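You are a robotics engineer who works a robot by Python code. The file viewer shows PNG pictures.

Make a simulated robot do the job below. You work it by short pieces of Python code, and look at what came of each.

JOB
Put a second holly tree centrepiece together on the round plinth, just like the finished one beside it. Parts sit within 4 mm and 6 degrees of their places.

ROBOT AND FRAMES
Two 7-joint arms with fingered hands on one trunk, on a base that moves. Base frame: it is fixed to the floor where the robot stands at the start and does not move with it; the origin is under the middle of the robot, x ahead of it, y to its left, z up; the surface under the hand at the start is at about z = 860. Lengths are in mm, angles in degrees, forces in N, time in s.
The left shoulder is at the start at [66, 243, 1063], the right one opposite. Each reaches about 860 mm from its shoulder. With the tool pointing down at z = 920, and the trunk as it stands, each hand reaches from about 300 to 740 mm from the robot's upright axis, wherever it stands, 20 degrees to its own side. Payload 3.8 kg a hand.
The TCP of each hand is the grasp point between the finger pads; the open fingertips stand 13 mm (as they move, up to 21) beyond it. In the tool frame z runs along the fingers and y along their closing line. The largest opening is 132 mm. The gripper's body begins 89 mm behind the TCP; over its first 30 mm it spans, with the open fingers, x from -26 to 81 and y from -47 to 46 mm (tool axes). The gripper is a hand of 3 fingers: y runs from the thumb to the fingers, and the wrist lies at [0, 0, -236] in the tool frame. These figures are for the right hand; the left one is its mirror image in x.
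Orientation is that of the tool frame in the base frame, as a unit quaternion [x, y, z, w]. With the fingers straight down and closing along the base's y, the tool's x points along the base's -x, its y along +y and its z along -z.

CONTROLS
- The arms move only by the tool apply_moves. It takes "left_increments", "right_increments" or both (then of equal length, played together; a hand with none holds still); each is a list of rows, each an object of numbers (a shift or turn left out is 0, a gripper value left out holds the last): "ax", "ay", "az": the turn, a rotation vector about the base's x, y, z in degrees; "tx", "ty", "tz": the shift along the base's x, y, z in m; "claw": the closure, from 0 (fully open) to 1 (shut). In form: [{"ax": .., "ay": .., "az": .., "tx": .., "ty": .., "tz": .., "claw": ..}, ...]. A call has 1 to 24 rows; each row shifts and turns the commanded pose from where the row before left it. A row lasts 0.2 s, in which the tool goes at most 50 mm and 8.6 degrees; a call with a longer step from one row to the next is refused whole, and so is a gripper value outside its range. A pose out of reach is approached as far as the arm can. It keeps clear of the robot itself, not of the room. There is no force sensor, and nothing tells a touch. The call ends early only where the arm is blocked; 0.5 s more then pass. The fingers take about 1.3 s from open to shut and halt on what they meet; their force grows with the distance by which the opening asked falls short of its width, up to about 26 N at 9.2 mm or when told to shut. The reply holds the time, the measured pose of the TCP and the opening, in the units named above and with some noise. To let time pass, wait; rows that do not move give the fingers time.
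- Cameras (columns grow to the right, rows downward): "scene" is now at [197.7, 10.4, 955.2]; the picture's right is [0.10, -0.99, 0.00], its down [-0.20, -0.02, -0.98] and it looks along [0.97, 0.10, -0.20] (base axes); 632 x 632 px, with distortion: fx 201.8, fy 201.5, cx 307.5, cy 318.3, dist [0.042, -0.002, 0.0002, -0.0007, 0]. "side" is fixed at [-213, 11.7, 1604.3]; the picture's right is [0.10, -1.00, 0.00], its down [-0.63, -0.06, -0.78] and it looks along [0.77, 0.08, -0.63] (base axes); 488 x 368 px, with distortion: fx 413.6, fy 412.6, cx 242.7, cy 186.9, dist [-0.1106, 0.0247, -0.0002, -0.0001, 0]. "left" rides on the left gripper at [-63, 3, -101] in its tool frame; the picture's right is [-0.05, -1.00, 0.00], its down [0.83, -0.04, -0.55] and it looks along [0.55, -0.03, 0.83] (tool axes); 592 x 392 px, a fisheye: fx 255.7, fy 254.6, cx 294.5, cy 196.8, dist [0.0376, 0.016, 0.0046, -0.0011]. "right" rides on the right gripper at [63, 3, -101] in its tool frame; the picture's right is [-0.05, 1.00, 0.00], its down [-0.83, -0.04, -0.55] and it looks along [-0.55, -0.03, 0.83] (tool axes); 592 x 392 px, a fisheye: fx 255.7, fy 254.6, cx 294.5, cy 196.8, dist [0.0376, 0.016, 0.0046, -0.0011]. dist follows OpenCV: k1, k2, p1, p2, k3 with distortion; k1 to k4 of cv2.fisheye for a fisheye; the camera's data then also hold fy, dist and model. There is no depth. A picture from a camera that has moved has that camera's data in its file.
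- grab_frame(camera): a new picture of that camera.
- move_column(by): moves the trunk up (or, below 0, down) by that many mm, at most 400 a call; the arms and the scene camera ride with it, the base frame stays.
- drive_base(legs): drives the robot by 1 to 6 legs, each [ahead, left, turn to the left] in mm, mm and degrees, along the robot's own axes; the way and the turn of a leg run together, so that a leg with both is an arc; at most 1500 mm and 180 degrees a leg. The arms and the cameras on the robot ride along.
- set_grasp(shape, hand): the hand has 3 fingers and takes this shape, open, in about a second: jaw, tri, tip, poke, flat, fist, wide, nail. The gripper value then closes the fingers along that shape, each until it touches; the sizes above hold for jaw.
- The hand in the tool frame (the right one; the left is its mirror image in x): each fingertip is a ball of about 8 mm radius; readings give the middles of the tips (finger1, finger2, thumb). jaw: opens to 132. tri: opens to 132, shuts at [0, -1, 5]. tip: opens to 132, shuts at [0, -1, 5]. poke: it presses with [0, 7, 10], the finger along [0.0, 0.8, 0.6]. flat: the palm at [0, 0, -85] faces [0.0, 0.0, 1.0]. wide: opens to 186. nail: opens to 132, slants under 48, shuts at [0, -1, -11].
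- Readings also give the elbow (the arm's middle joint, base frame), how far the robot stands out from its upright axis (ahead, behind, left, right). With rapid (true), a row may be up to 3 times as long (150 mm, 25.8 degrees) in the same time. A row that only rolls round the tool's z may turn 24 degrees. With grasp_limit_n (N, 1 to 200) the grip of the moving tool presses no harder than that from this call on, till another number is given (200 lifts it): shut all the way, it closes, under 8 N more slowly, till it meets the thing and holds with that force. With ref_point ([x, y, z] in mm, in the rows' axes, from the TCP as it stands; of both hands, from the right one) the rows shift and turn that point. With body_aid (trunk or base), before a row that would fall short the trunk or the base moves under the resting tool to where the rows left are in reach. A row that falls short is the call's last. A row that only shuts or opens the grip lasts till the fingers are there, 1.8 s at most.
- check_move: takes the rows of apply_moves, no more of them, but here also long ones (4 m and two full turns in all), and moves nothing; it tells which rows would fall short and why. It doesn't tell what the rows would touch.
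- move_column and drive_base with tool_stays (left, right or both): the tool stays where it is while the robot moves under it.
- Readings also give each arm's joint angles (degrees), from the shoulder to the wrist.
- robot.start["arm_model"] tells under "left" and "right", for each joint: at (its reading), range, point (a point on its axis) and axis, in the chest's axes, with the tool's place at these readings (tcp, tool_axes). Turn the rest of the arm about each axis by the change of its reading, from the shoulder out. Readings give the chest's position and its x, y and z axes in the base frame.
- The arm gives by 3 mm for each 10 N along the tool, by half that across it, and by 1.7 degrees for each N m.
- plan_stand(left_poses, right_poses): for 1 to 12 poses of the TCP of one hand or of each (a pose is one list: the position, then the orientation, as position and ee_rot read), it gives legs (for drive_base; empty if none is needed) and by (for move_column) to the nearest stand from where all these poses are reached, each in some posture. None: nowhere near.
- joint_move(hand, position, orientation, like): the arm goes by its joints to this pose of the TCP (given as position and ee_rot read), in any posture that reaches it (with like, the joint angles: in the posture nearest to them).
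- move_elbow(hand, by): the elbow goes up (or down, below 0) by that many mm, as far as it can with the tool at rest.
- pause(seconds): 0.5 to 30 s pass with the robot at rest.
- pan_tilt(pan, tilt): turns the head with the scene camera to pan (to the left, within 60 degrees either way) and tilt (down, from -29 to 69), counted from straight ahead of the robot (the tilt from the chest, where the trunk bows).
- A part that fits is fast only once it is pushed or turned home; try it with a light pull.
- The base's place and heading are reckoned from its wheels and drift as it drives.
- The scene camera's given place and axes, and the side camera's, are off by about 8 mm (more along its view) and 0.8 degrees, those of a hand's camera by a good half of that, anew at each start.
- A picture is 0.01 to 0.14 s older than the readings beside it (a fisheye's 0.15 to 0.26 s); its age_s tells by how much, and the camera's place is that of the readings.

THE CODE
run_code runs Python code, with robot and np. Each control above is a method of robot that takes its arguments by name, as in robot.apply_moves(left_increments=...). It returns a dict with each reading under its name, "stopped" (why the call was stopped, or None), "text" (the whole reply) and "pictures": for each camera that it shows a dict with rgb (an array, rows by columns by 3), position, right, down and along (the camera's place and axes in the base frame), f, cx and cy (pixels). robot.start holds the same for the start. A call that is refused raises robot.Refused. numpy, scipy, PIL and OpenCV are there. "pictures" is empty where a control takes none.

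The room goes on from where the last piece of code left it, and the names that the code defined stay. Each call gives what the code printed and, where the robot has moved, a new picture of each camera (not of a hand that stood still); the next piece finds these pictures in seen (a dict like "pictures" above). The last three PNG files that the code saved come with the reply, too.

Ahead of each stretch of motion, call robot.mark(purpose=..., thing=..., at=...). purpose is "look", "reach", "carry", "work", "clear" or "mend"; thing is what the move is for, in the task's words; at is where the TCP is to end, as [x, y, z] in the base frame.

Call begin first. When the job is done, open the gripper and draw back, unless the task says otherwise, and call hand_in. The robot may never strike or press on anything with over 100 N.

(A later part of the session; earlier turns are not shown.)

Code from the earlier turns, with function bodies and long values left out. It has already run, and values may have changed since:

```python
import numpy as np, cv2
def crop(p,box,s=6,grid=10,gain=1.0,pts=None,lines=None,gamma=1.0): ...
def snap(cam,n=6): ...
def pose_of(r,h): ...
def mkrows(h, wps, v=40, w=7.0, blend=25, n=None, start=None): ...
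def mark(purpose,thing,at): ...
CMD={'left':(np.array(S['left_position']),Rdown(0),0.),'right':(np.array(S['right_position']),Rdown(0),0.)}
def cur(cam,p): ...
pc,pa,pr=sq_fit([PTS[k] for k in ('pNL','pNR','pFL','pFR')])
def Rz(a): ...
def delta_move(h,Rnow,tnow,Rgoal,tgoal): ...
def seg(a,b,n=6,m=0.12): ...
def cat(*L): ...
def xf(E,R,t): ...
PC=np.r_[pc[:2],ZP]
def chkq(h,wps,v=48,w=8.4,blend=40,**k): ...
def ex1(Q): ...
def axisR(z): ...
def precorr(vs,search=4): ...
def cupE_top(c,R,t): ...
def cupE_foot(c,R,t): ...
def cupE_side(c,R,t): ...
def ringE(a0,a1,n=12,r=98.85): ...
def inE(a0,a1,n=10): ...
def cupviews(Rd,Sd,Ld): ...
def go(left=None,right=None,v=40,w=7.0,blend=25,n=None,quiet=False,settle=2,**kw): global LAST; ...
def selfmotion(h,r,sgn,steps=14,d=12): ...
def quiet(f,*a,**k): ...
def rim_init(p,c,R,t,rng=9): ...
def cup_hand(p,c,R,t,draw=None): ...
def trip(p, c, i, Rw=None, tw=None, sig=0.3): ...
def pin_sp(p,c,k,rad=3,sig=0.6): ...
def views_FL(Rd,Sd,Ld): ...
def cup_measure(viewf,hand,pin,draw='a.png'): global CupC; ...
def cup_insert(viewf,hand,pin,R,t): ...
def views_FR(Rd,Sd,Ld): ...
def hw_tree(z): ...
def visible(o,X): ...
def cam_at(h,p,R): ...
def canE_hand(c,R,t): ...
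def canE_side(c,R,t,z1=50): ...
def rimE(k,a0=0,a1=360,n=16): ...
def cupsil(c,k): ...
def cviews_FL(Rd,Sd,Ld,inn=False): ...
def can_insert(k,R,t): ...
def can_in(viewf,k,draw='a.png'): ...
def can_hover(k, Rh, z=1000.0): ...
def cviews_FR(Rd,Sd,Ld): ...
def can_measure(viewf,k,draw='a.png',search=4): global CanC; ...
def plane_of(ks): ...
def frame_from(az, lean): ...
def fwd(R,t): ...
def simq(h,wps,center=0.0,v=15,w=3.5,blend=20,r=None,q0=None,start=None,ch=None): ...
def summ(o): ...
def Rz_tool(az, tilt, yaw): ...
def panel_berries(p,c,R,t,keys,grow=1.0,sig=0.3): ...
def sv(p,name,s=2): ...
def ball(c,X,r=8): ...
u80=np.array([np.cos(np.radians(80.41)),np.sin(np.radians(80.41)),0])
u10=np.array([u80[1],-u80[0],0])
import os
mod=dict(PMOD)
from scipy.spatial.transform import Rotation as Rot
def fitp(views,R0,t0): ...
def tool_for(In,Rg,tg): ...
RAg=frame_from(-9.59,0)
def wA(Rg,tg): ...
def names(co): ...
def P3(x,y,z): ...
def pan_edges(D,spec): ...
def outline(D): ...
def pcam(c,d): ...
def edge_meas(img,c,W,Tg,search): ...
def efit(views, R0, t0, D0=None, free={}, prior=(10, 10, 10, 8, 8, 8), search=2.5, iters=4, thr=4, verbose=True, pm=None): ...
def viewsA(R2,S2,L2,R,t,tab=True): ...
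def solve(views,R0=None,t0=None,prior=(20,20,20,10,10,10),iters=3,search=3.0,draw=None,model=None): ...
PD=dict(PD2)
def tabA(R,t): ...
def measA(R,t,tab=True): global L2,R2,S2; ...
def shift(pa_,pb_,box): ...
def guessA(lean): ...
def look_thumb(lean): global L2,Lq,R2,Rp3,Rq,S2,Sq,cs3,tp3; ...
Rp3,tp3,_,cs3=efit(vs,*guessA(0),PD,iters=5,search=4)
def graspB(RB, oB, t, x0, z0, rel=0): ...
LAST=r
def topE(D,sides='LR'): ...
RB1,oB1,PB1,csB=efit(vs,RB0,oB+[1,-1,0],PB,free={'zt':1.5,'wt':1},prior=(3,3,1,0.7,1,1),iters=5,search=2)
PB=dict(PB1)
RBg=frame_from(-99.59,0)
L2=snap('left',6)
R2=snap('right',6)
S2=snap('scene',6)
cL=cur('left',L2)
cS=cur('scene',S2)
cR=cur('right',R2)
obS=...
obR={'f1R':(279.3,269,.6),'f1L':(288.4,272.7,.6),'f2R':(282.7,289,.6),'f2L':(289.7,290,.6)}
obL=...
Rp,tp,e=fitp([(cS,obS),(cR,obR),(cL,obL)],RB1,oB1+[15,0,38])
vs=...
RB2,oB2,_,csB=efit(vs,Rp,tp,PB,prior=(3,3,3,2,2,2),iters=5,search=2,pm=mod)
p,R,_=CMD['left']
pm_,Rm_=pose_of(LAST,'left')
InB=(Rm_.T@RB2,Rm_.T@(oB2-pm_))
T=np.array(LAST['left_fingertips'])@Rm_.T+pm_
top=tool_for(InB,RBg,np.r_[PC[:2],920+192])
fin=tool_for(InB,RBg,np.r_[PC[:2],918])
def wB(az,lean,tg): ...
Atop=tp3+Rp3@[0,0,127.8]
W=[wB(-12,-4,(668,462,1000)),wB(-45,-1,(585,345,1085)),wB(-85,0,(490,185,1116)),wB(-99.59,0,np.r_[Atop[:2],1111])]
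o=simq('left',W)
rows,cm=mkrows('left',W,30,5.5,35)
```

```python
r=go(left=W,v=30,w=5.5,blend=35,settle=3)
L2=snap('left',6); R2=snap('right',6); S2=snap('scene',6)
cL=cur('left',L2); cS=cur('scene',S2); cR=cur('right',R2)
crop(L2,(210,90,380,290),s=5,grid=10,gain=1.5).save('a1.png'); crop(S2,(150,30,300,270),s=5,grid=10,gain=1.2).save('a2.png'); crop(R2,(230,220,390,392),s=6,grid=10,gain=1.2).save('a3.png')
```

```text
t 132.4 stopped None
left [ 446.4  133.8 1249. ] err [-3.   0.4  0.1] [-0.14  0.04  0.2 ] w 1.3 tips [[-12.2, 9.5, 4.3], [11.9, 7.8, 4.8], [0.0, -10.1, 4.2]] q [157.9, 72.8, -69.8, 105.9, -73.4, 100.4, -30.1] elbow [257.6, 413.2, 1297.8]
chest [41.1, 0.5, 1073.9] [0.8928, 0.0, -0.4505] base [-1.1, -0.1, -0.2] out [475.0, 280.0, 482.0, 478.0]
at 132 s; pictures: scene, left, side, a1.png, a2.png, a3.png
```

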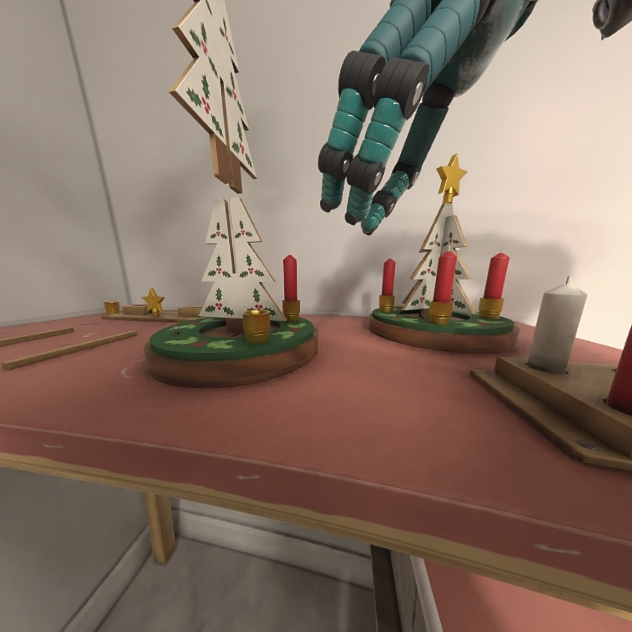

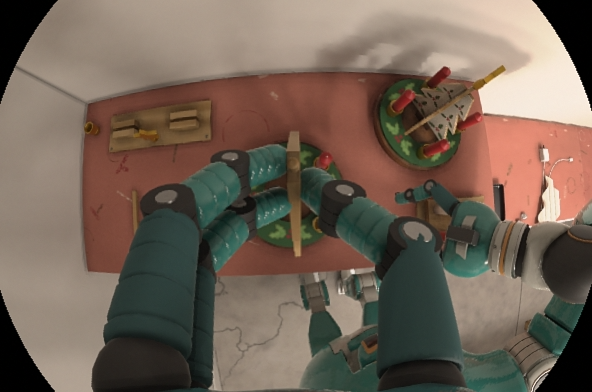

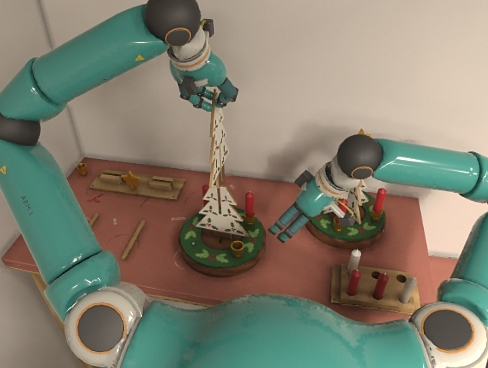

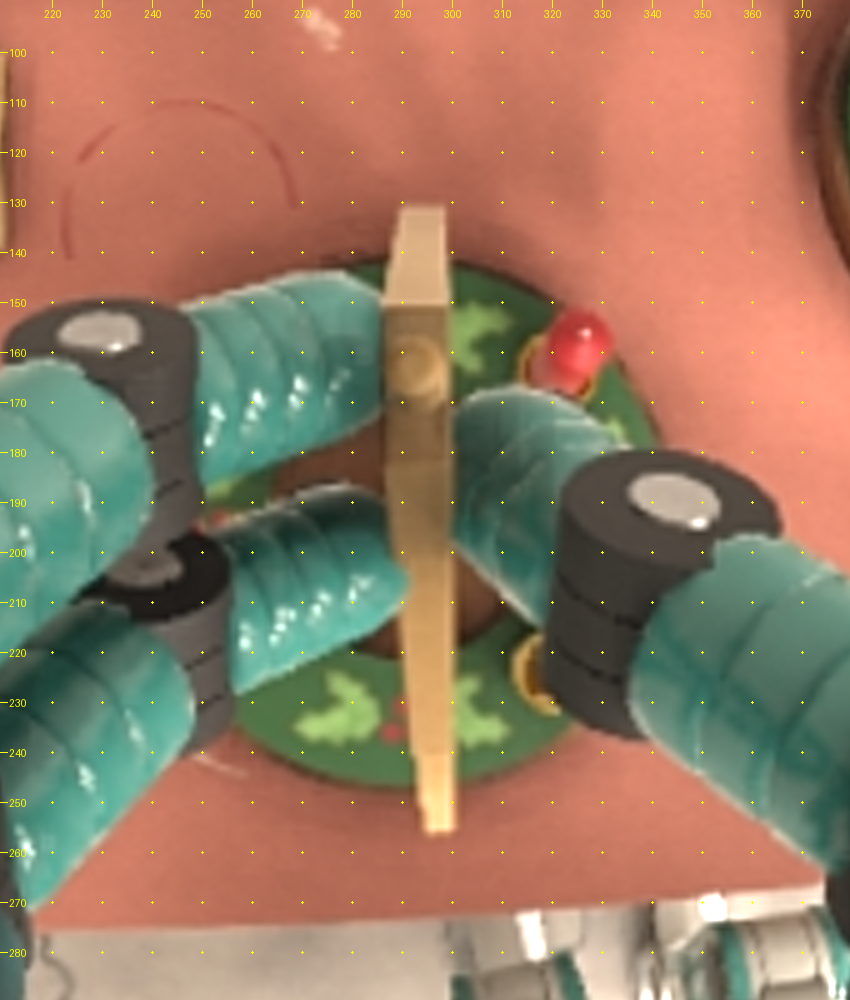

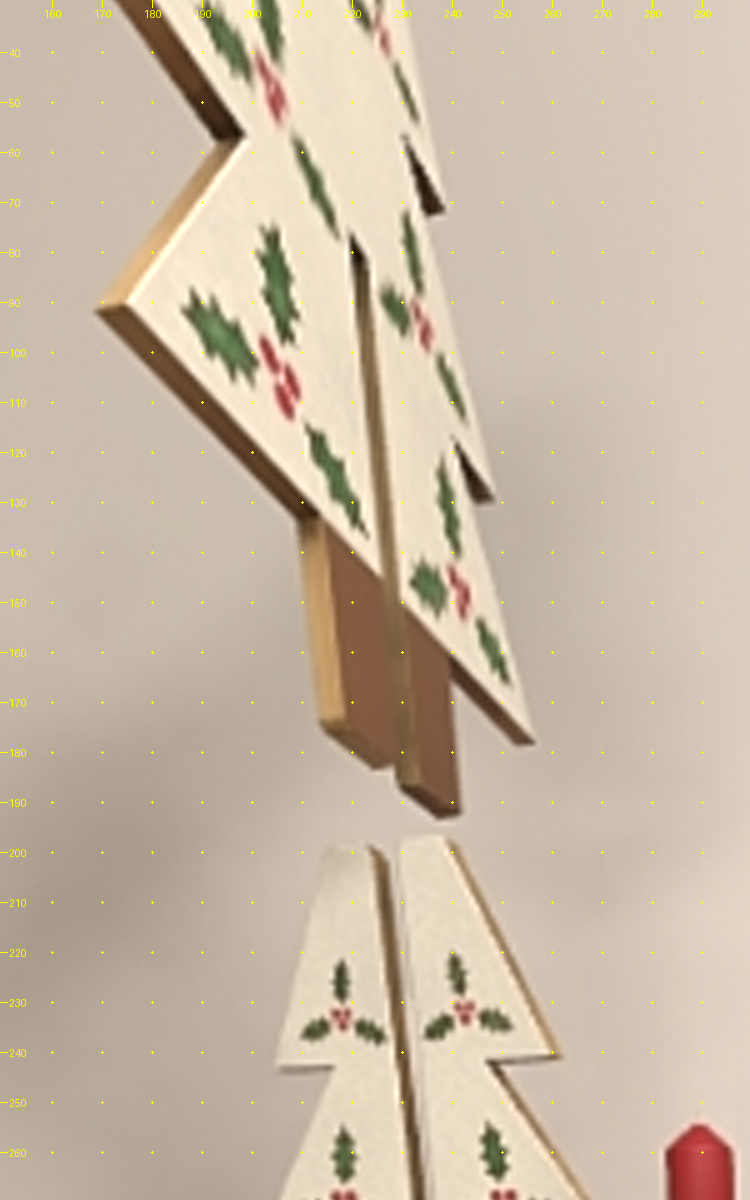

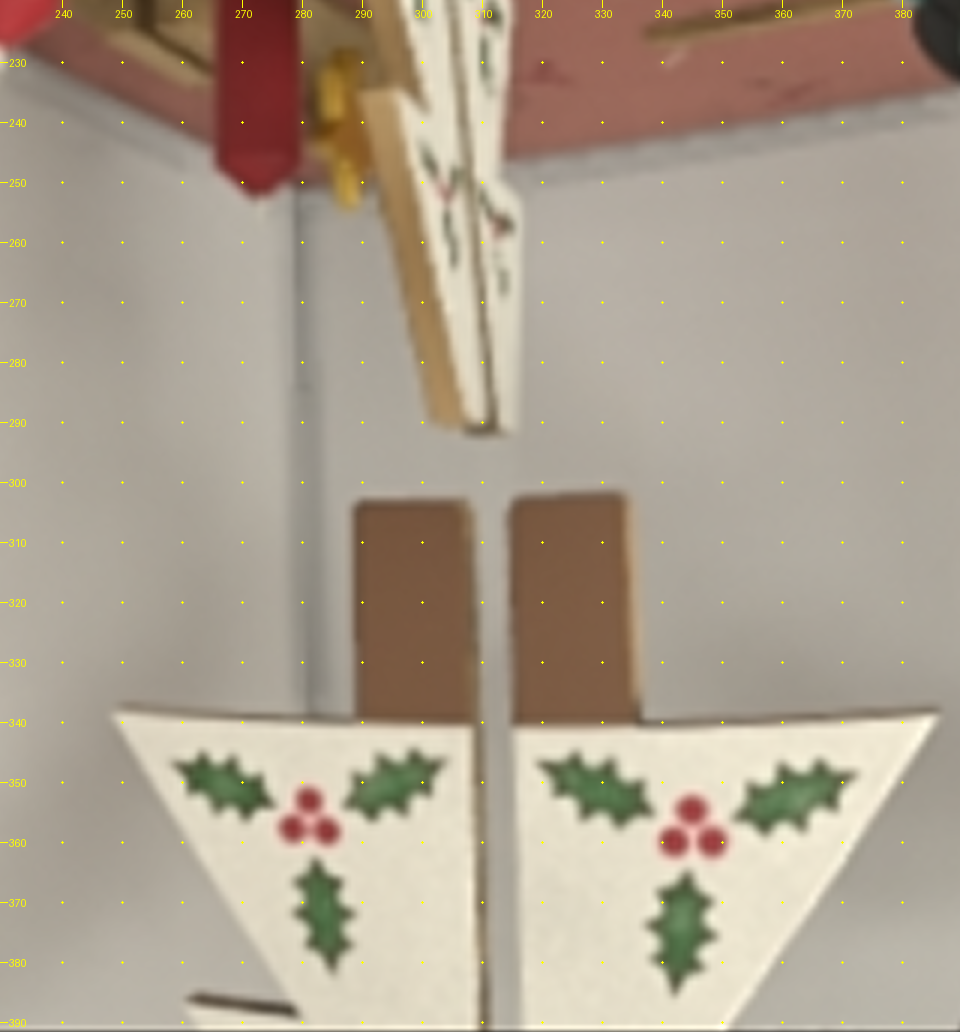

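```python
def slotE(side,face,z0,z1,n=6): return seg(P3(side*3.2,face,z0),P3(side*3.2,face,z1),n,0.05)
def camsP(R2,S2,L2=None):
    cR=cur('right',R2); cS=cur('scene',S2)
    vs=[dict(p=R2,c=cR,se=cat(ringE(-160,-60),inE(-200,-120,10),inE(-60,-20,6),cupsil(cR,'pFL')),sp=trip(R2,cR,3)+pin_sp(R2,cR,'pNL',2.2),sig=(1,0.2)),
     dict(p=S2,c=cS,se=cat(ringE(135,255,20),inE(110,170,8),cupsil(cS,'pFR'),cupsil(cS,'pNR')),sp=pin_sp(S2,cS,'pNL',2.2),sig=(1,0.2))]
    return quiet(precorr,vs)
vs=camsP(R2,S2)
vs[0].update(oe=lambda D,c,R,t:pan_edges(D,'s1Rf s1Rb s2Rf s2Rb s3Rf s3Rb s1Lf b1Lf b1Rf e1Rx e2Rx s3Lf'),box=(255,130,335,330))
vs[1].update(oe=lambda D,c,R,t:cat(pan_edges(D,'s1Lf s2Lf s3Lf s1Rf s2Rf s3Rf s3Rb b1Lf b2Lf b2Rf b3Rf b3Lf'),slotE(-1,-3,50,120),slotE(-1,3,50,120),seg(P3(6,-3,D['zt']),P3(14,-3,D['zt']),3)),box=(185,185,295,345),op=panel_berries(S2,vs[1]['c'],Rp3,tp3,['f1L','f2L','f2R','f3L','f3R']))
RA3,tA3,PD3,csA=efit(vs,Rp3,tp3,PD,free={'zt':1,'wt':1},iters=5,search=2.5)
print('A: tab - slot',(Rz(pa).T@(tabA(RA3,tA3)-PC)).round(2),'rot',(Rz(pa).T@np.degrees(Rot.from_matrix(RA3@RAg.T).as_rotvec())).round(2))
cR,cS=csA
obS={'b1R':(205.5,105,.7),'b1L':(241.3,147.8,.5),'b2R':(203.7,47.5,1),'b2L':(233.6,94.5,.6)}
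obR={'b1R':(345,358,.4),'b1L':(281,356,.4)}
mod.update({'B1Rb':P3(66.2,3,-16.5),'B1Lb':P3(-66.2,3,-16.5)})
obS['B1Rb']=(174.7,90,.7); obR['B1Lb']=(249,338.5,.7); obR['B1Rb']=(386,338.5,.7)
obL={'BtLf':(286.3,150.5,.5),'BtLb':(299.3,150.5,.5),'B3Lf':(289.7,131,.5),'B3Lb':(298.5,131,.5),'B1Rf':(294.3,256,.6),'B1Rb':(300.7,255.5,.6)}
pm_,Rm_=pose_of(LAST,'left')
Rp,tp,e=fitp([(cS,obS),(cR,obR)],Rm_@InB[0],pm_+Rm_@InB[1]); print(Rp.round(3),tp,e)
Rp_,tp_,e=fitp([(cS,obS),(cR,obR),(cL,obL)],Rm_@InB[0],pm_+Rm_@InB[1]); print(Rp_.round(3),tp_,e)
```

```text
rms 0.67 sd [0.18 0.17 0.2  0.12 0.15 0.12] {'zt': (np.float64(127.55), np.float64(0.24)), 'wt': (np.float64(15.15), np.float64(0.24))}
A: tab - slot [  0.1    0.4  -15.61] rot [-0.06 -2.33  0.11]
[[-0.991 -0.129  0.033]
 [ 0.13  -0.991  0.026]
 [ 0.029  0.03   0.999]] [ 450.46077552  129.21023588 1111.68810376] 0.8240491847026593
[[-0.99  -0.134  0.036]
 [ 0.134 -0.991  0.023]
 [ 0.032  0.027  0.999]] [ 450.23742036  128.55655883 1111.5189597 ] 0.9865089168800454
at 132 s; pictures: a1.png, a2.png
```

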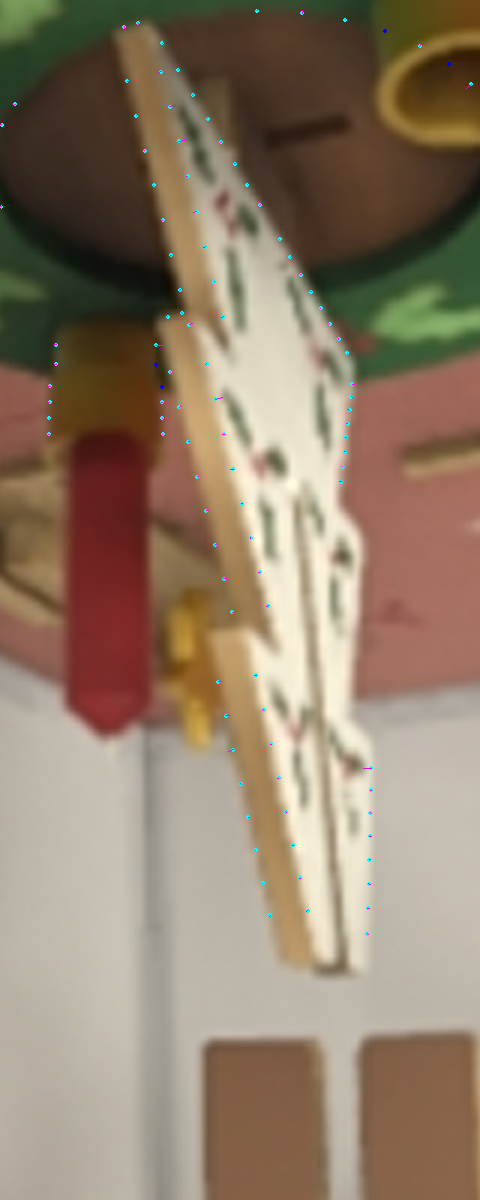

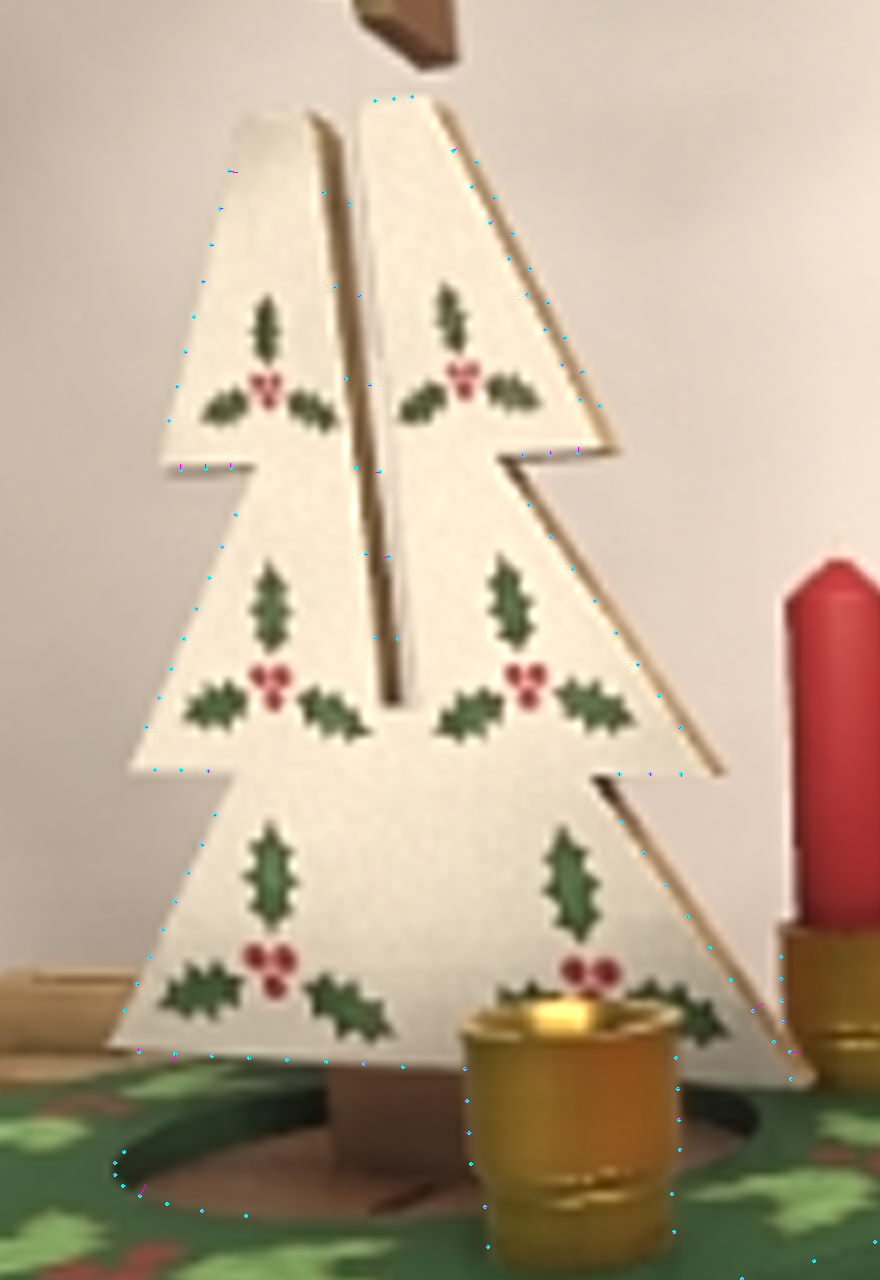

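```python
PD.update(zt=127.6,wt=15.15)
def Astat(view,RA,tA):
    if view=='R': E=pan_edges(PD,'s1Rf s1Rb s2Rf s2Rb s3Rf s3Rb s1Lf b1Lf b1Rf')
    else: E=cat(pan_edges(PD,'s1Lf s2Lf s3Lf s1Rf s2Rf s3Rf s3Rb b1Lf b2Lf b2Rf b3Rf b3Lf'),slotE(-1,-3,50,120),slotE(-1,3,50,120),seg(P3(6,-3,PD['zt']),P3(14,-3,PD['zt']),3))
    return xf(E,RA,tA)
def measB_hover(R2,S2,L2,cR,cS,R,t,RA,tA,obL=None):
    vs=[dict(p=R2,c=cR,se=Astat('R',RA,tA),sig=(0.3,0.07),box=(240,260,392,392),
          oe=lambda D,c,R,t:cat(pan_edges(D,'s1Rb s1Lb b1Rb b1Lb tsLb tsRb tsRf tbLb tbRb'),slotE(1,3,-48,5,8),slotE(-1,3,-48,5,8),slotE(-1,-3,-12,5,4)),op=panel_berries(R2,cR,R,t,['b1L','b1R'])),
        dict(p=S2,c=cS,se=Astat('S',RA,tA),sig=(0.3,0.07),box=(160,20,270,250),
          oe=lambda D,c,R,t:cat(pan_edges(D,'s1Rb s1Rf b1Rb b1Rf b1Lb s1Lb tsRf tsRb tsLb b2Rb b2Rf s2Lb'),slotE(1,3,-48,35,8),slotE(-1,3,-48,35,8),seg(P3(20,-3,D['tz']),P3(6,-3,D['tz']),3)))]
    if obL: vs.append(dict(p=L2,c=cur('left',L2),op=obL,sig=(1.5,0.2)))
    return efit(vs,R,t,PB,prior=(5,5,5,3,3,3),iters=5,search=2.5,pm=mod)
RB3,tB3,_,csB=measB_hover(R2,S2,L2,cR,cS,Rp_,tp_,RA3,tA3,obL)
def relB(RB,tB,RA,tA):
    Atop=tA+RA@[0,0,PD['zt']]; Bb=tabA(RB,tB)
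    print('B foot - A top',(Rz(pa).T@(Bb-Atop)).round(2),'B foot - PC',(Rz(pa).T@(Bb-PC)).round(2),'B rot',(Rz(pa).T@np.degrees(Rot.from_matrix(RB@RBg.T).as_rotvec())).round(2),'A rot',(Rz(pa).T@np.degrees(Rot.from_matrix(RA@RAg.T).as_rotvec())).round(2))
relB(RB3,tB3,RA3,tA3)
```

```text
rms 0.76 sd [0.16 0.17 0.16 0.1  0.1  0.1 ] {}
B foot - A top [-3.66 -5.89 11.87] B foot - PC [-10.87  -5.33 175.96] B rot [-1.46  1.83  2.11] A rot [-0.06 -2.33  0.11]
at 132 s; pictures: a1.png, a2.png
```

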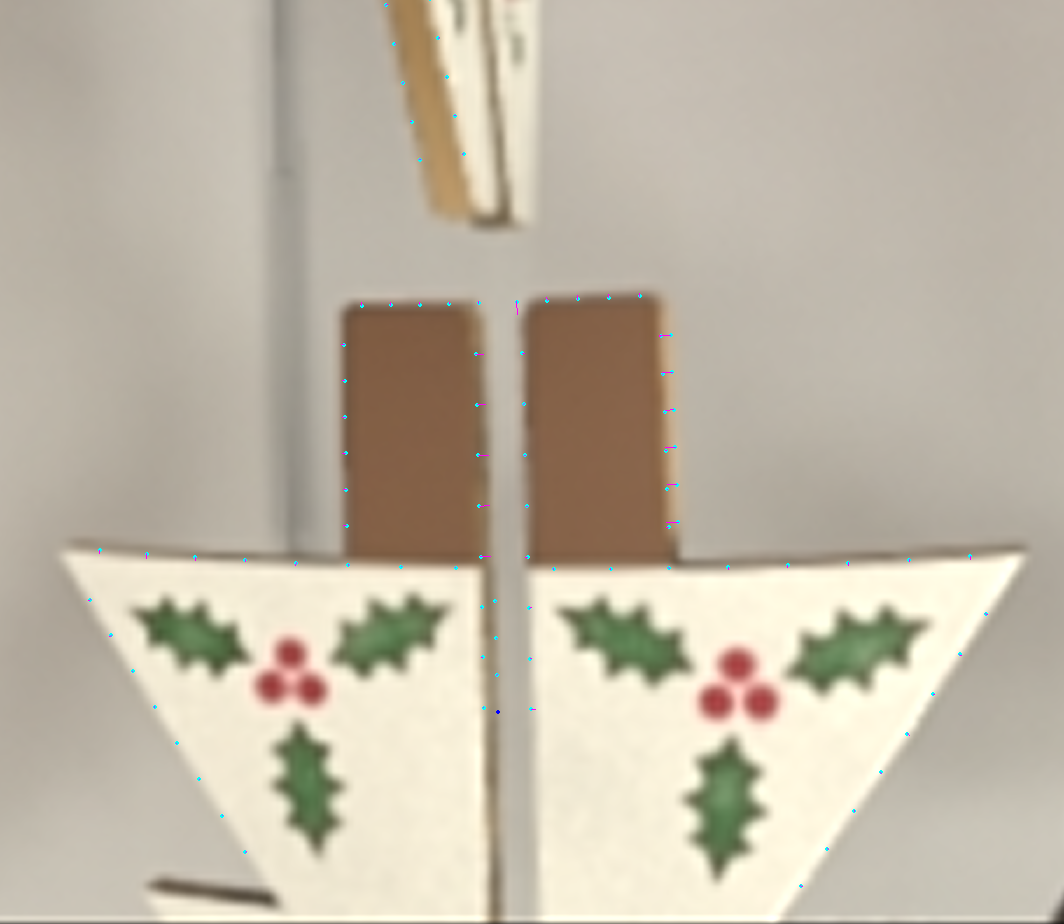

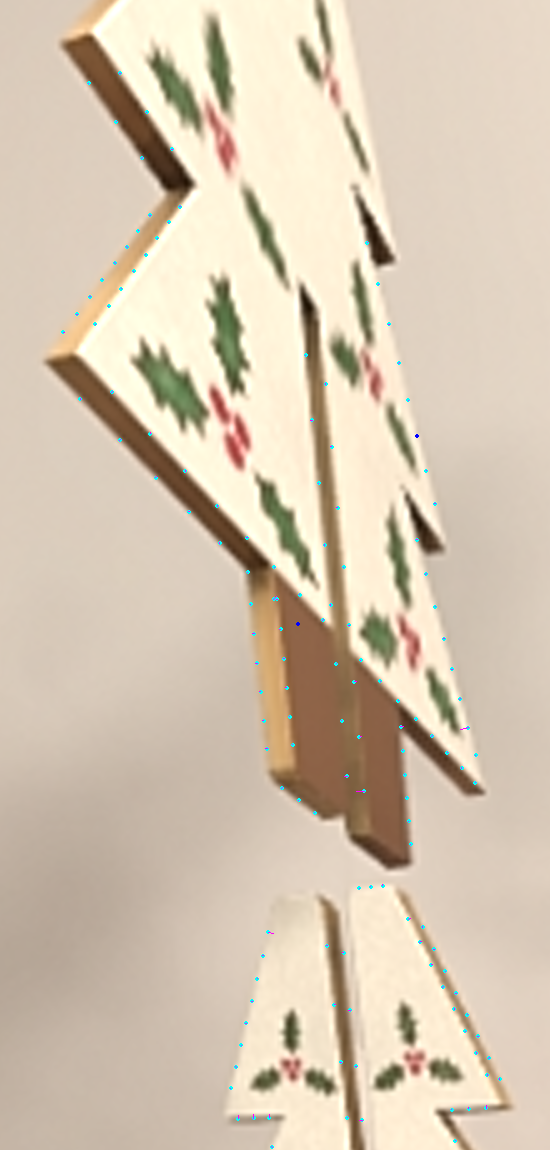

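```python
pm_,Rm_=pose_of(LAST,'left'); T=np.array(LAST['left_fingertips'])@Rm_.T+pm_; print(((T-tB3)@RB3).round(1))
RBt=RA3@Rz(-90); Atop=tA3+RA3@[0,0,PD['zt']]
p,R=delta_move('left',RB3,tabA(RB3,tB3),RBt,Atop+RA3[:,2]*2.5)
print(p-CMD['left'][0])
pre=p+[0,0,5]
r=go(left=[(pre,R,None),(p,R,None)],n=5,blend=4,settle=3)
def measAB(Rg,tg,RA,tA):
    global L2,R2,S2
    L2=snap('left',4); R2=snap('right',8); S2=snap('scene',8)
    vs=camsP(R2,S2)
    vs[0].update(oe=lambda D,c,R,t:pan_edges(D,'s1Rf s1Rb s2Rf s2Rb s3Rf s3Rb s1Lf b1Lf b1Rf e1Rx e2Rx'))
    vs[1].update(oe=lambda D,c,R,t:cat(pan_edges(D,'s1Lf s2Lf s3Lf s1Rf s2Rf s3Rf s3Rb b1Lf b2Lf b2Rf b3Rf b3Lf'),slotE(-1,-3,50,120),slotE(-1,3,50,120)),op=panel_berries(S2,vs[1]['c'],RA,tA,['f1L','f2L','f2R','f3L','f3R']))
    RA,tA,_,(cR,cS)=efit(vs,RA,tA,PD,iters=4,search=2.5)
    RB,tB,_,csB=measB_hover(R2,S2,L2,cR,cS,Rg,tg,RA,tA)
    relB(RB,tB,RA,tA); return RA,tA,RB,tB
RA3,tA3,RB3,tB3=measAB(RBt,Atop+RA3[:,2]*(2.5-PD['tz']),RA3,tA3)
```

```text
[[ -3.7  -9.1 141.6]
 [ 15.1  -9.4 126.4]
 [  7.3   9.4 133.3]]
[-9.72403816  3.00765965 -9.80480132]
t 134.3 stopped None
left [ 438.6  136.5 1239.6] err [-1.   0.1  0.5] [ 0.1  -0.03  0.28] w 1.2 tips [[-12.2, 9.5, 4.3], [11.9, 7.8, 4.8], [0.0, -10.1, 4.2]] q [157.3, 76.0, -68.5, 113.3, -75.6, 98.1, -28.9] elbow [253.3, 429.7, 1289.4]
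chest [41.1, 0.5, 1073.9] [0.8928, 0.0, -0.4505] base [-1.1, -0.1, -0.2] out [465.0, 280.0, 496.0, 478.0]
rms 0.64 sd [0.18 0.17 0.2  0.12 0.15 0.12] {}
rms 0.77 sd [0.17 0.17 0.15 0.12 0.12 0.12] {}
B foot - A top [-1.09  1.5   2.64] B foot - PC [ -8.25   2.16 166.71] B rot [ 0.36 -2.14  0.58] A rot [-0.09 -2.27  0.06]
at 134 s; pictures: scene, left, side, a1.png, a2.png
```

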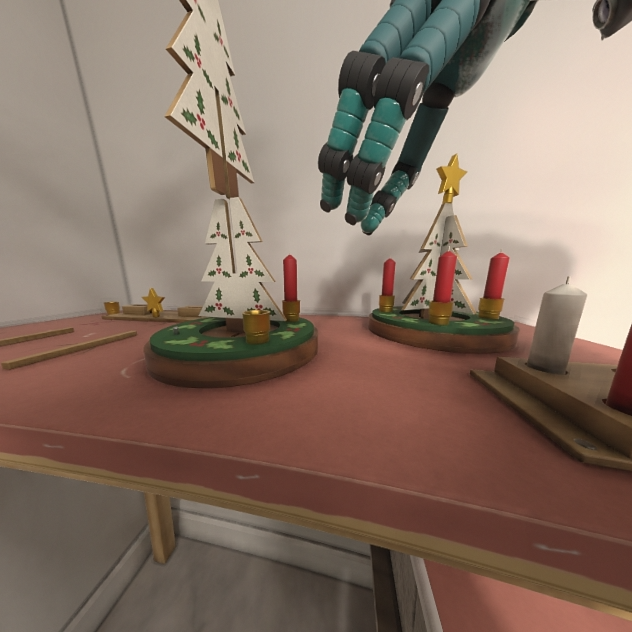

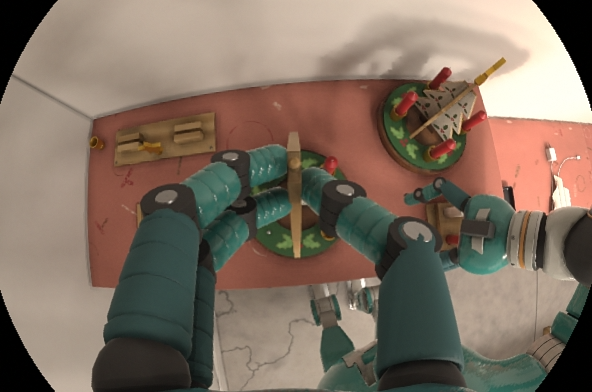

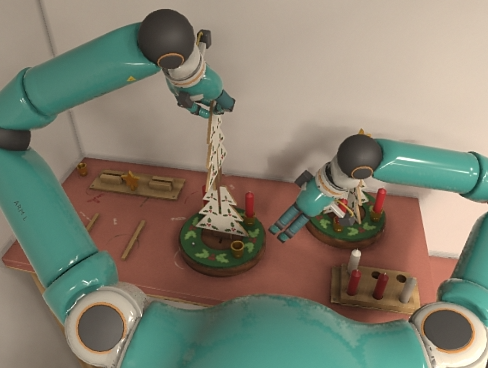

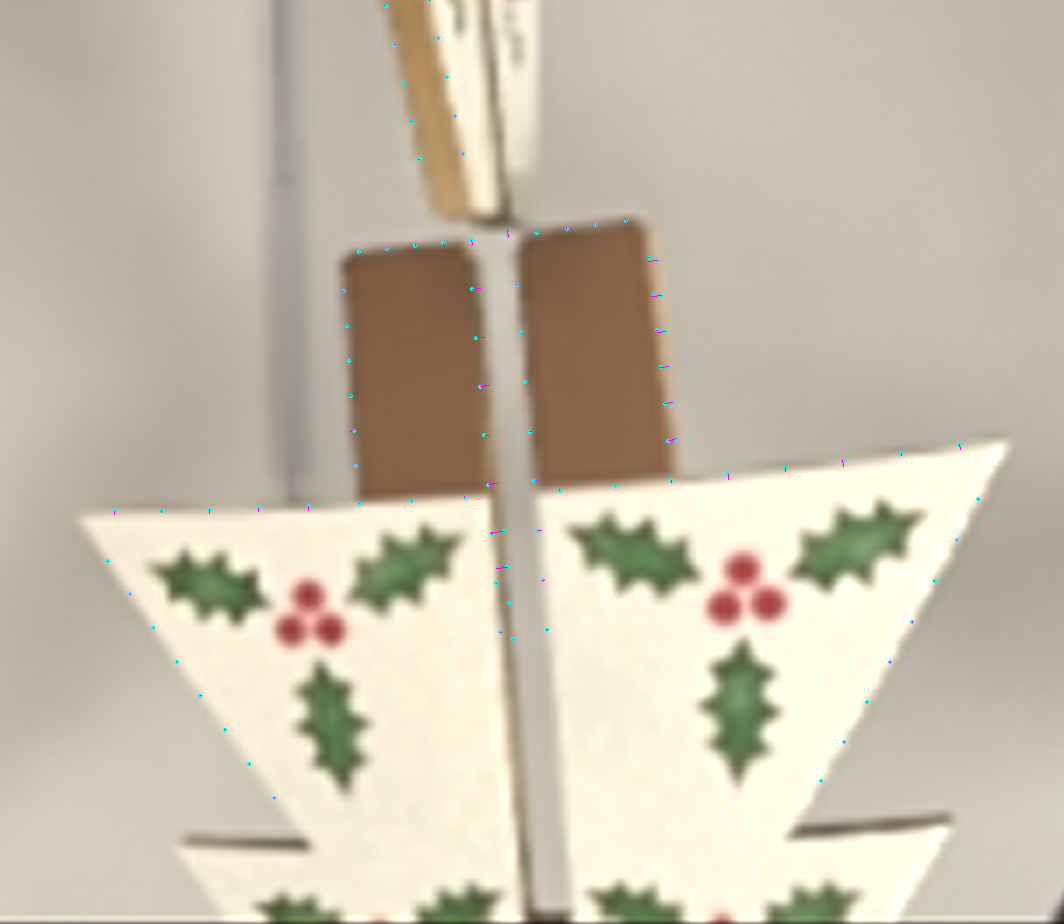

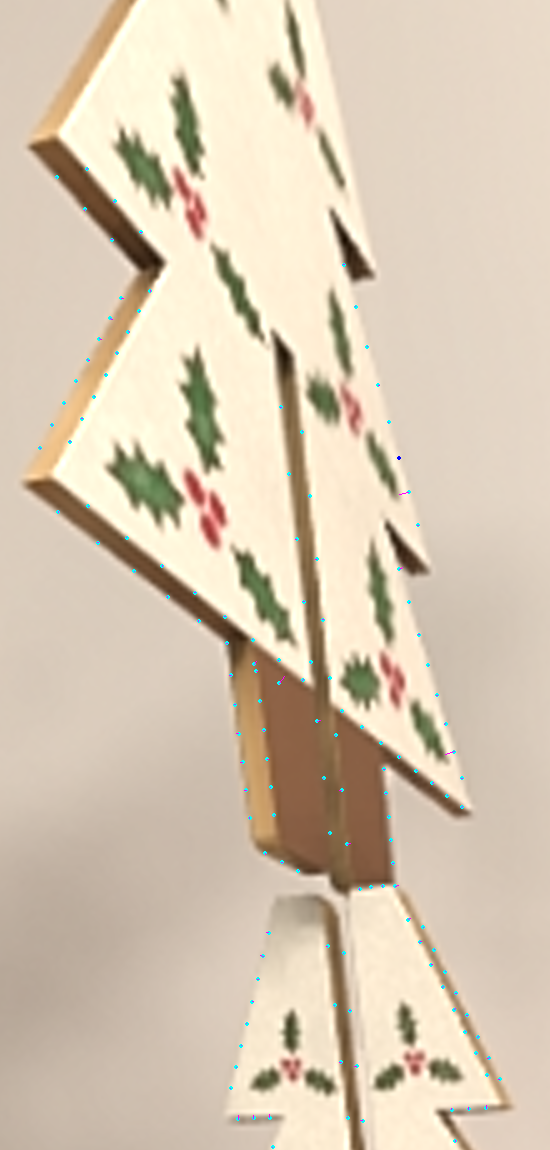

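```python
RBt=RA3@Rz(-90); Atop=tA3+RA3@[0,0,PD['zt']]; axA=RA3[:,2]
p,R=delta_move('left',RB3,tabA(RB3,tB3),RBt,Atop+axA*1.5)
print(p-CMD['left'][0])
r=go(left=[(p,R,None)],n=2,settle=0,quiet=True)
r=go(left=[(p-axA*26,R,None)],n=5,settle=2)
L2=snap('left',4); R2=snap('right',8); S2=snap('scene',8)
def viewsB2(R2,S2,R,t,RA,tA,off):
    vs=camsP(R2,S2); cR,cS=vs[0]['c'],vs[1]['c']
    vs[0].update(oe=lambda D,c,R,t:pan_edges(D,'s1Rb s1Lb s2Rb s2Lb b2Rb b2Lb b1Lb b1Rb'+(' s3Rb s3Lb' if off<110 else '')),box=(230,120,400,392),op=panel_berries(R2,cR,R,t,['b1L','b1R']+(['b2L','b2R'] if off<150 else [])))
    vs[1].update(oe=lambda D,c,R,t:pan_edges(D,'s1Rb s1Rf b1Rb b2Rb s2Rf s2Rb'+(' s1Lb s2Lb' if off>140 else ' s3Rf s3Rb s3Lb')+(' tsRf tsRb' if off>25 else '')),box=(160,20,290,345))
    return vs
def measB2(R,t,RA,tA,search=3):
    off=t[2]-920
    vs=viewsB2(R2,S2,R,t,RA,tA,off)
    RB,tB,_,cs=efit(vs,R,t,PB,prior=(5,5,5,3,3,3),iters=5,search=search,pm=mod)
    print('offset %.1f'%(tB[2]-920.1),'B foot - PC',(Rz(pa).T@(tabA(RB,tB)-PC)).round(2),'B rot',(Rz(pa).T@np.degrees(Rot.from_matrix(RB@RBg.T).as_rotvec())).round(2))
    for nm,z in (('foot',PB['tz']),('solid',42.7)): print('  B',nm,'in A frame',((tB+RB@[0,0,z]-tA)@RA).round(2))
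    return RB,tB
RB4,tB4=measB2(RBt,Atop+axA*(-24.5-PD['tz']),RA3,tA3)
```

```text
[ 0.60950817 -0.02218859 -1.17022932]
t 136.6 stopped None
left [ 440.4  136.6 1212.8] err [-0.9  0.4  0.8] [ 0.   -0.15  0.25] w 1.2 tips [[-12.2, 9.5, 4.3], [11.9, 7.8, 4.8], [0.0, -10.1, 4.2]] q [154.2, 78.0, -68.3, 118.4, -76.9, 94.9, -26.8] elbow [252.9, 438.5, 1277.4]
chest [41.1, 0.5, 1073.9] [0.8928, 0.0, -0.4505] base [-1.1, -0.1, -0.2] out [467.0, 280.0, 506.0, 478.0]
rms 0.70 sd [0.39 0.28 0.28 0.17 0.13 0.17] {}
offset 154.8 B foot - PC [ -6.32   0.82 139.14] B rot [-0.02 -2.23  0.18]
  B foot in A frame [ -0.2   -0.15 102.65]
  B solid in A frame [ -0.07  -0.09 197.61]
at 137 s; pictures: scene, left, side, a1.png, a2.png
```

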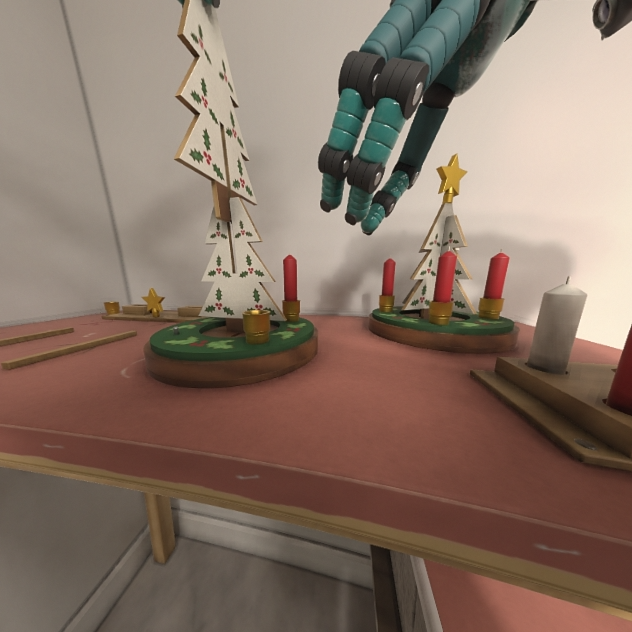

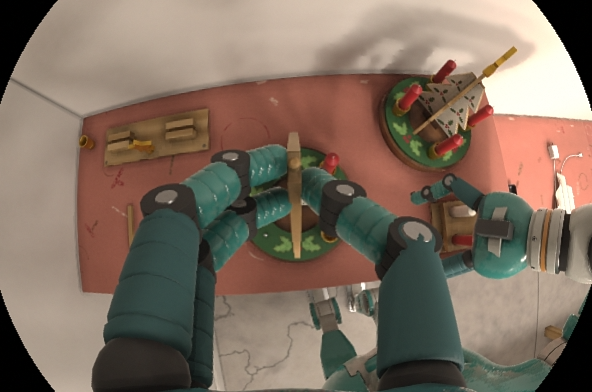

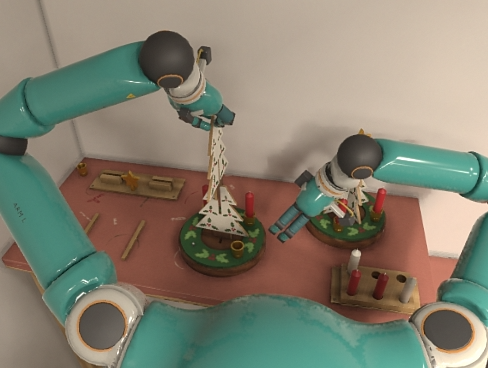

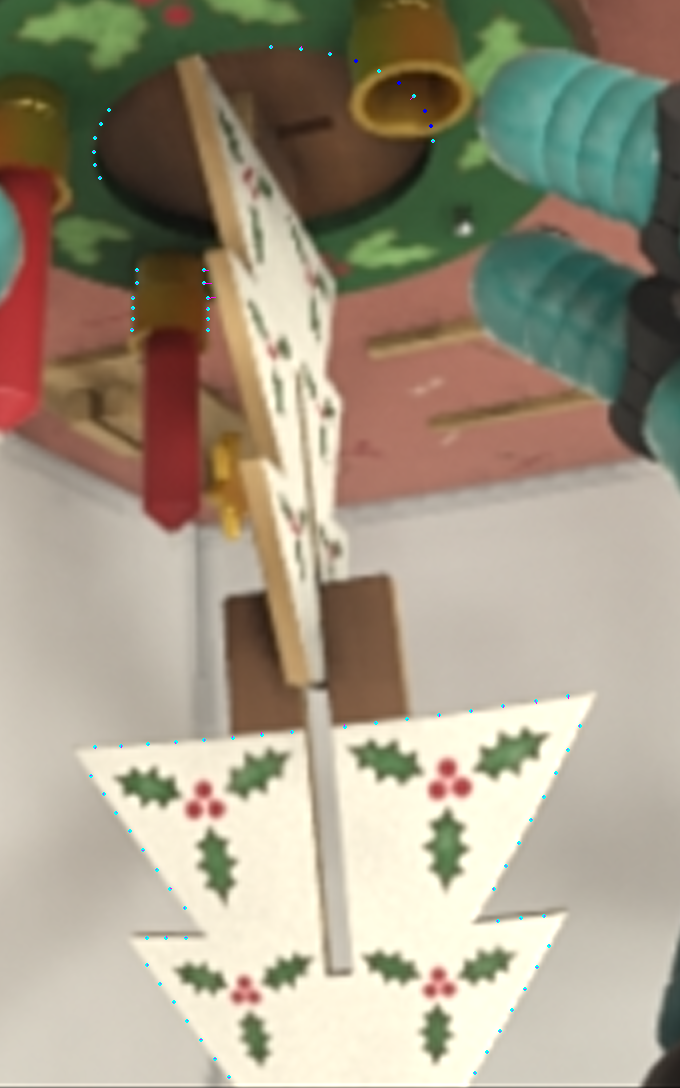

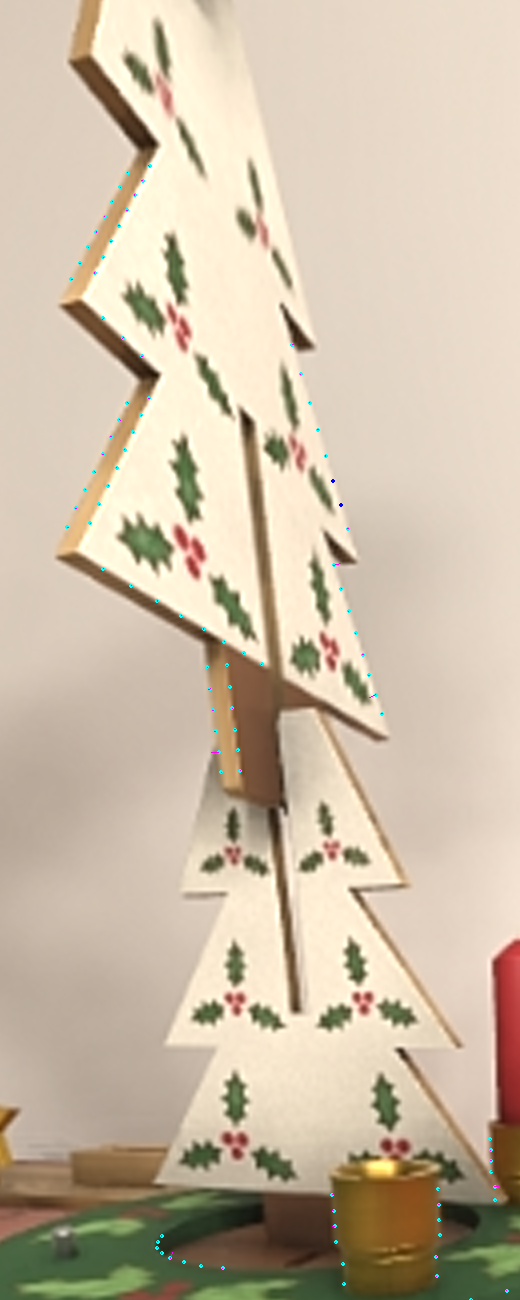

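```python
p,R,_=CMD['left']
r=go(left=[(p-axA*57,R,None)],n=6,settle=2)
L2=snap('left',4); R2=snap('right',8); S2=snap('scene',8)
RB5,tB5=measB2(RB4,tB4-axA*57,RA3,tA3)
```

```text
t 138.4 stopped None
left [ 442.   137.  1155.5] err [-1.5  1.3  0.5] [ 0.   -0.15  0.25] w 1.2 tips [[-12.2, 9.5, 4.3], [11.9, 7.8, 4.8], [0.0, -10.1, 4.2]] q [149.7, 80.7, -70.5, 127.8, -81.0, 89.2, -21.7] elbow [253.5, 450.8, 1261.9]
chest [42.4, -0.5, 1074.7] [0.8927, 0.0, -0.4507] base [-1.1, -0.1, -0.2] out [469.0, 280.0, 517.0, 478.0]
rms 0.68 sd [0.31 0.22 0.24 0.14 0.13 0.22] {}
offset 98.3 B foot - PC [-4.65  0.34 82.63] B rot [-0.25 -2.08  0.22]
  B foot in A frame [ 0.2  -0.72 46.12]
  B solid in A frame [ -0.06  -0.4  141.07]
at 138 s; pictures: scene, left, side, a1.png, a2.png
```

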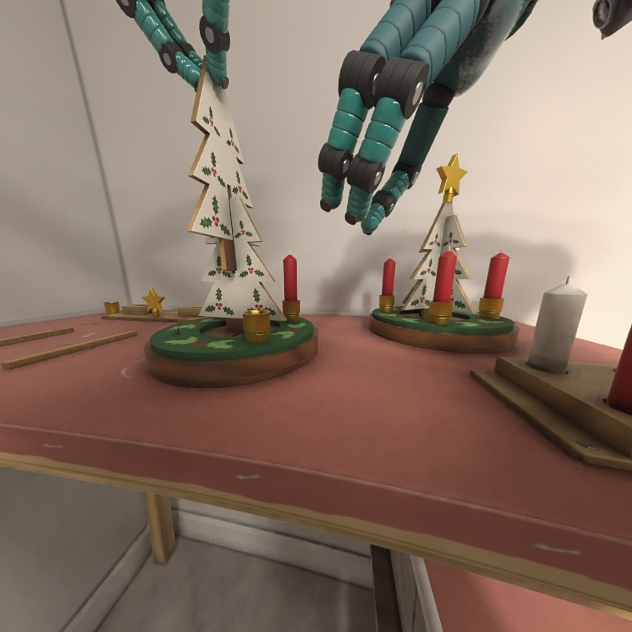

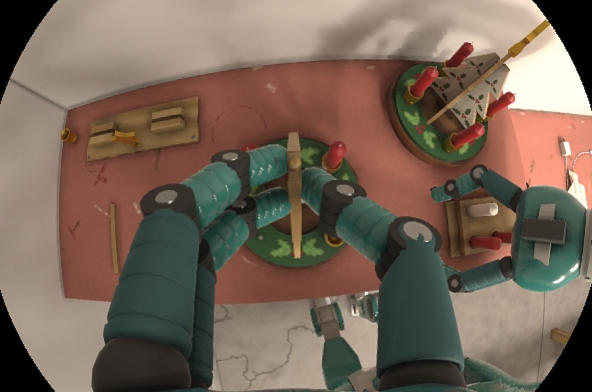

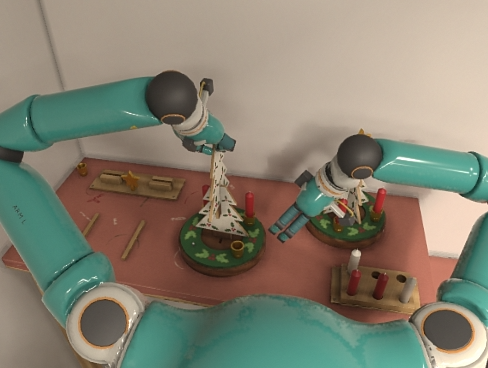

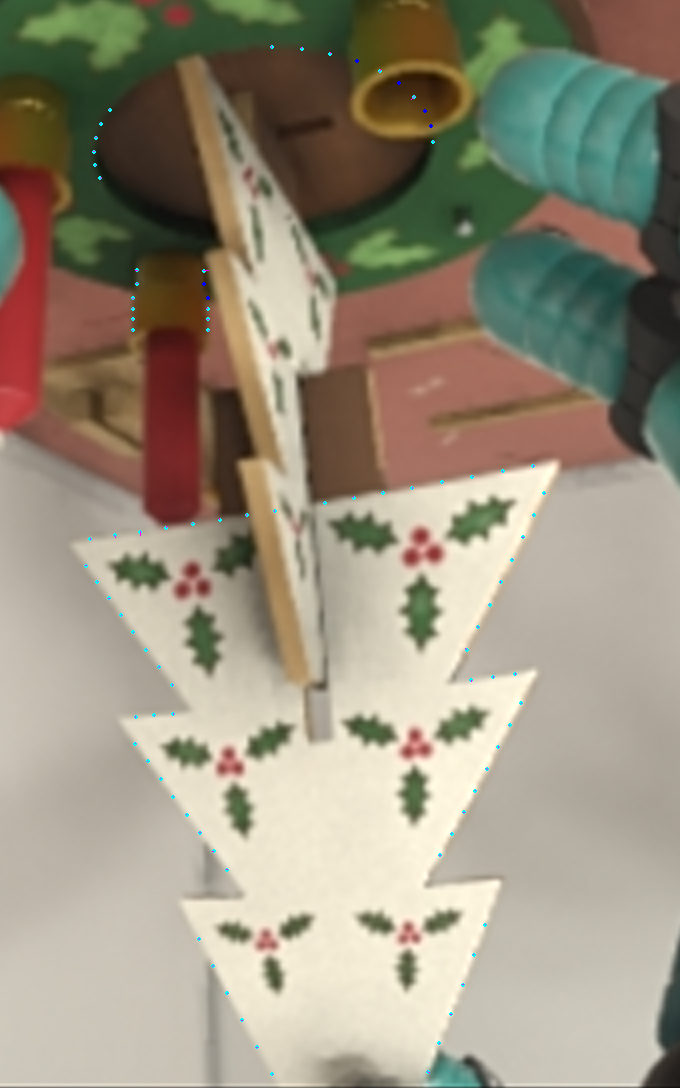

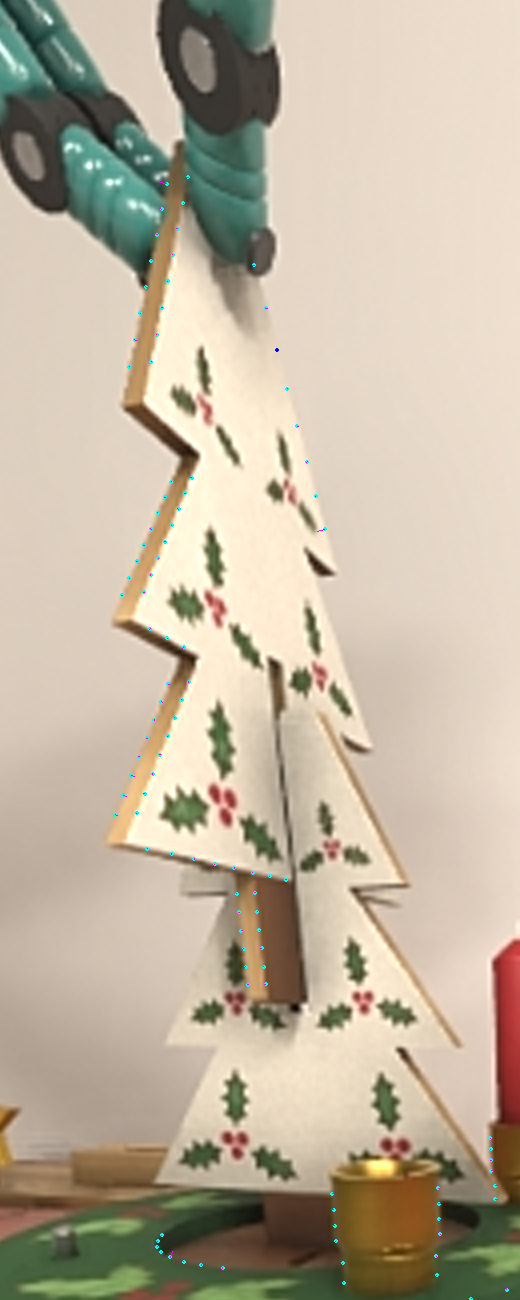

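```python
p,R,_=CMD['left']
p1=p-axA*26+u10*0.5
p2,Rr=delta_move('left',RB5,tabA(RB5,tB5),RBg,PC+[0,0,3.0]+u80*0.3)
W=[(p1,R,None),(p2,Rr,None)]; print(p2-p1,summ(simq('left',W+[(p2-[0,0,22],Rr,None)])),chkq('left',W+[(p2-[0,0,22],Rr,None)],v=20,w=3,blend=0))
r=go(left=W,v=9,w=2,blend=6,settle=2)
L2=snap('left',4); R2=snap('right',8); S2=snap('scene',8)
RB6,tB6=measB2(RBg,PC+[0,0,3-PB['tz']],RAg,np.r_[PC[:2],920.1])
```

```text
[  9.70627995  -2.4335456  -53.30718424] end [139.  81. -76. 138. -93.  81. -14.] maxerr 0 j2max 82 minmargin 6 elbow y max 457 z min 1229 (8, 'every row is in reach')
t 141.1 stopped None
left [ 454.7  133.9 1075.8] err [0.  0.9 0.1] [-0.34 -0.25  0.14] w 1.2 tips [[-12.2, 9.5, 4.3], [12.3, 6.8, 4.5], [0.0, -10.1, 4.2]] q [141.5, 81.1, -74.9, 135.6, -89.9, 82.4, -16.2] elbow [270.2, 458.2, 1238.2]
chest [41.3, -0.1, 1074.0] [0.8931, 0.0, -0.4499] base [-1.1, -0.1, -0.2] out [480.0, 280.0, 520.0, 478.0]
rms 0.79 sd [0.24 0.22 0.22 0.17 0.16 0.22] {}
offset 18.9 B foot - PC [-0.4  -1.02  3.23] B rot [-0.15 -0.   -0.12]
  B foot in A frame [  1.02  -0.4  -33.34]
  B solid in A frame [ 0.78 -0.41 61.62]
at 141 s; pictures: scene, left, side, a1.png, a2.png
```

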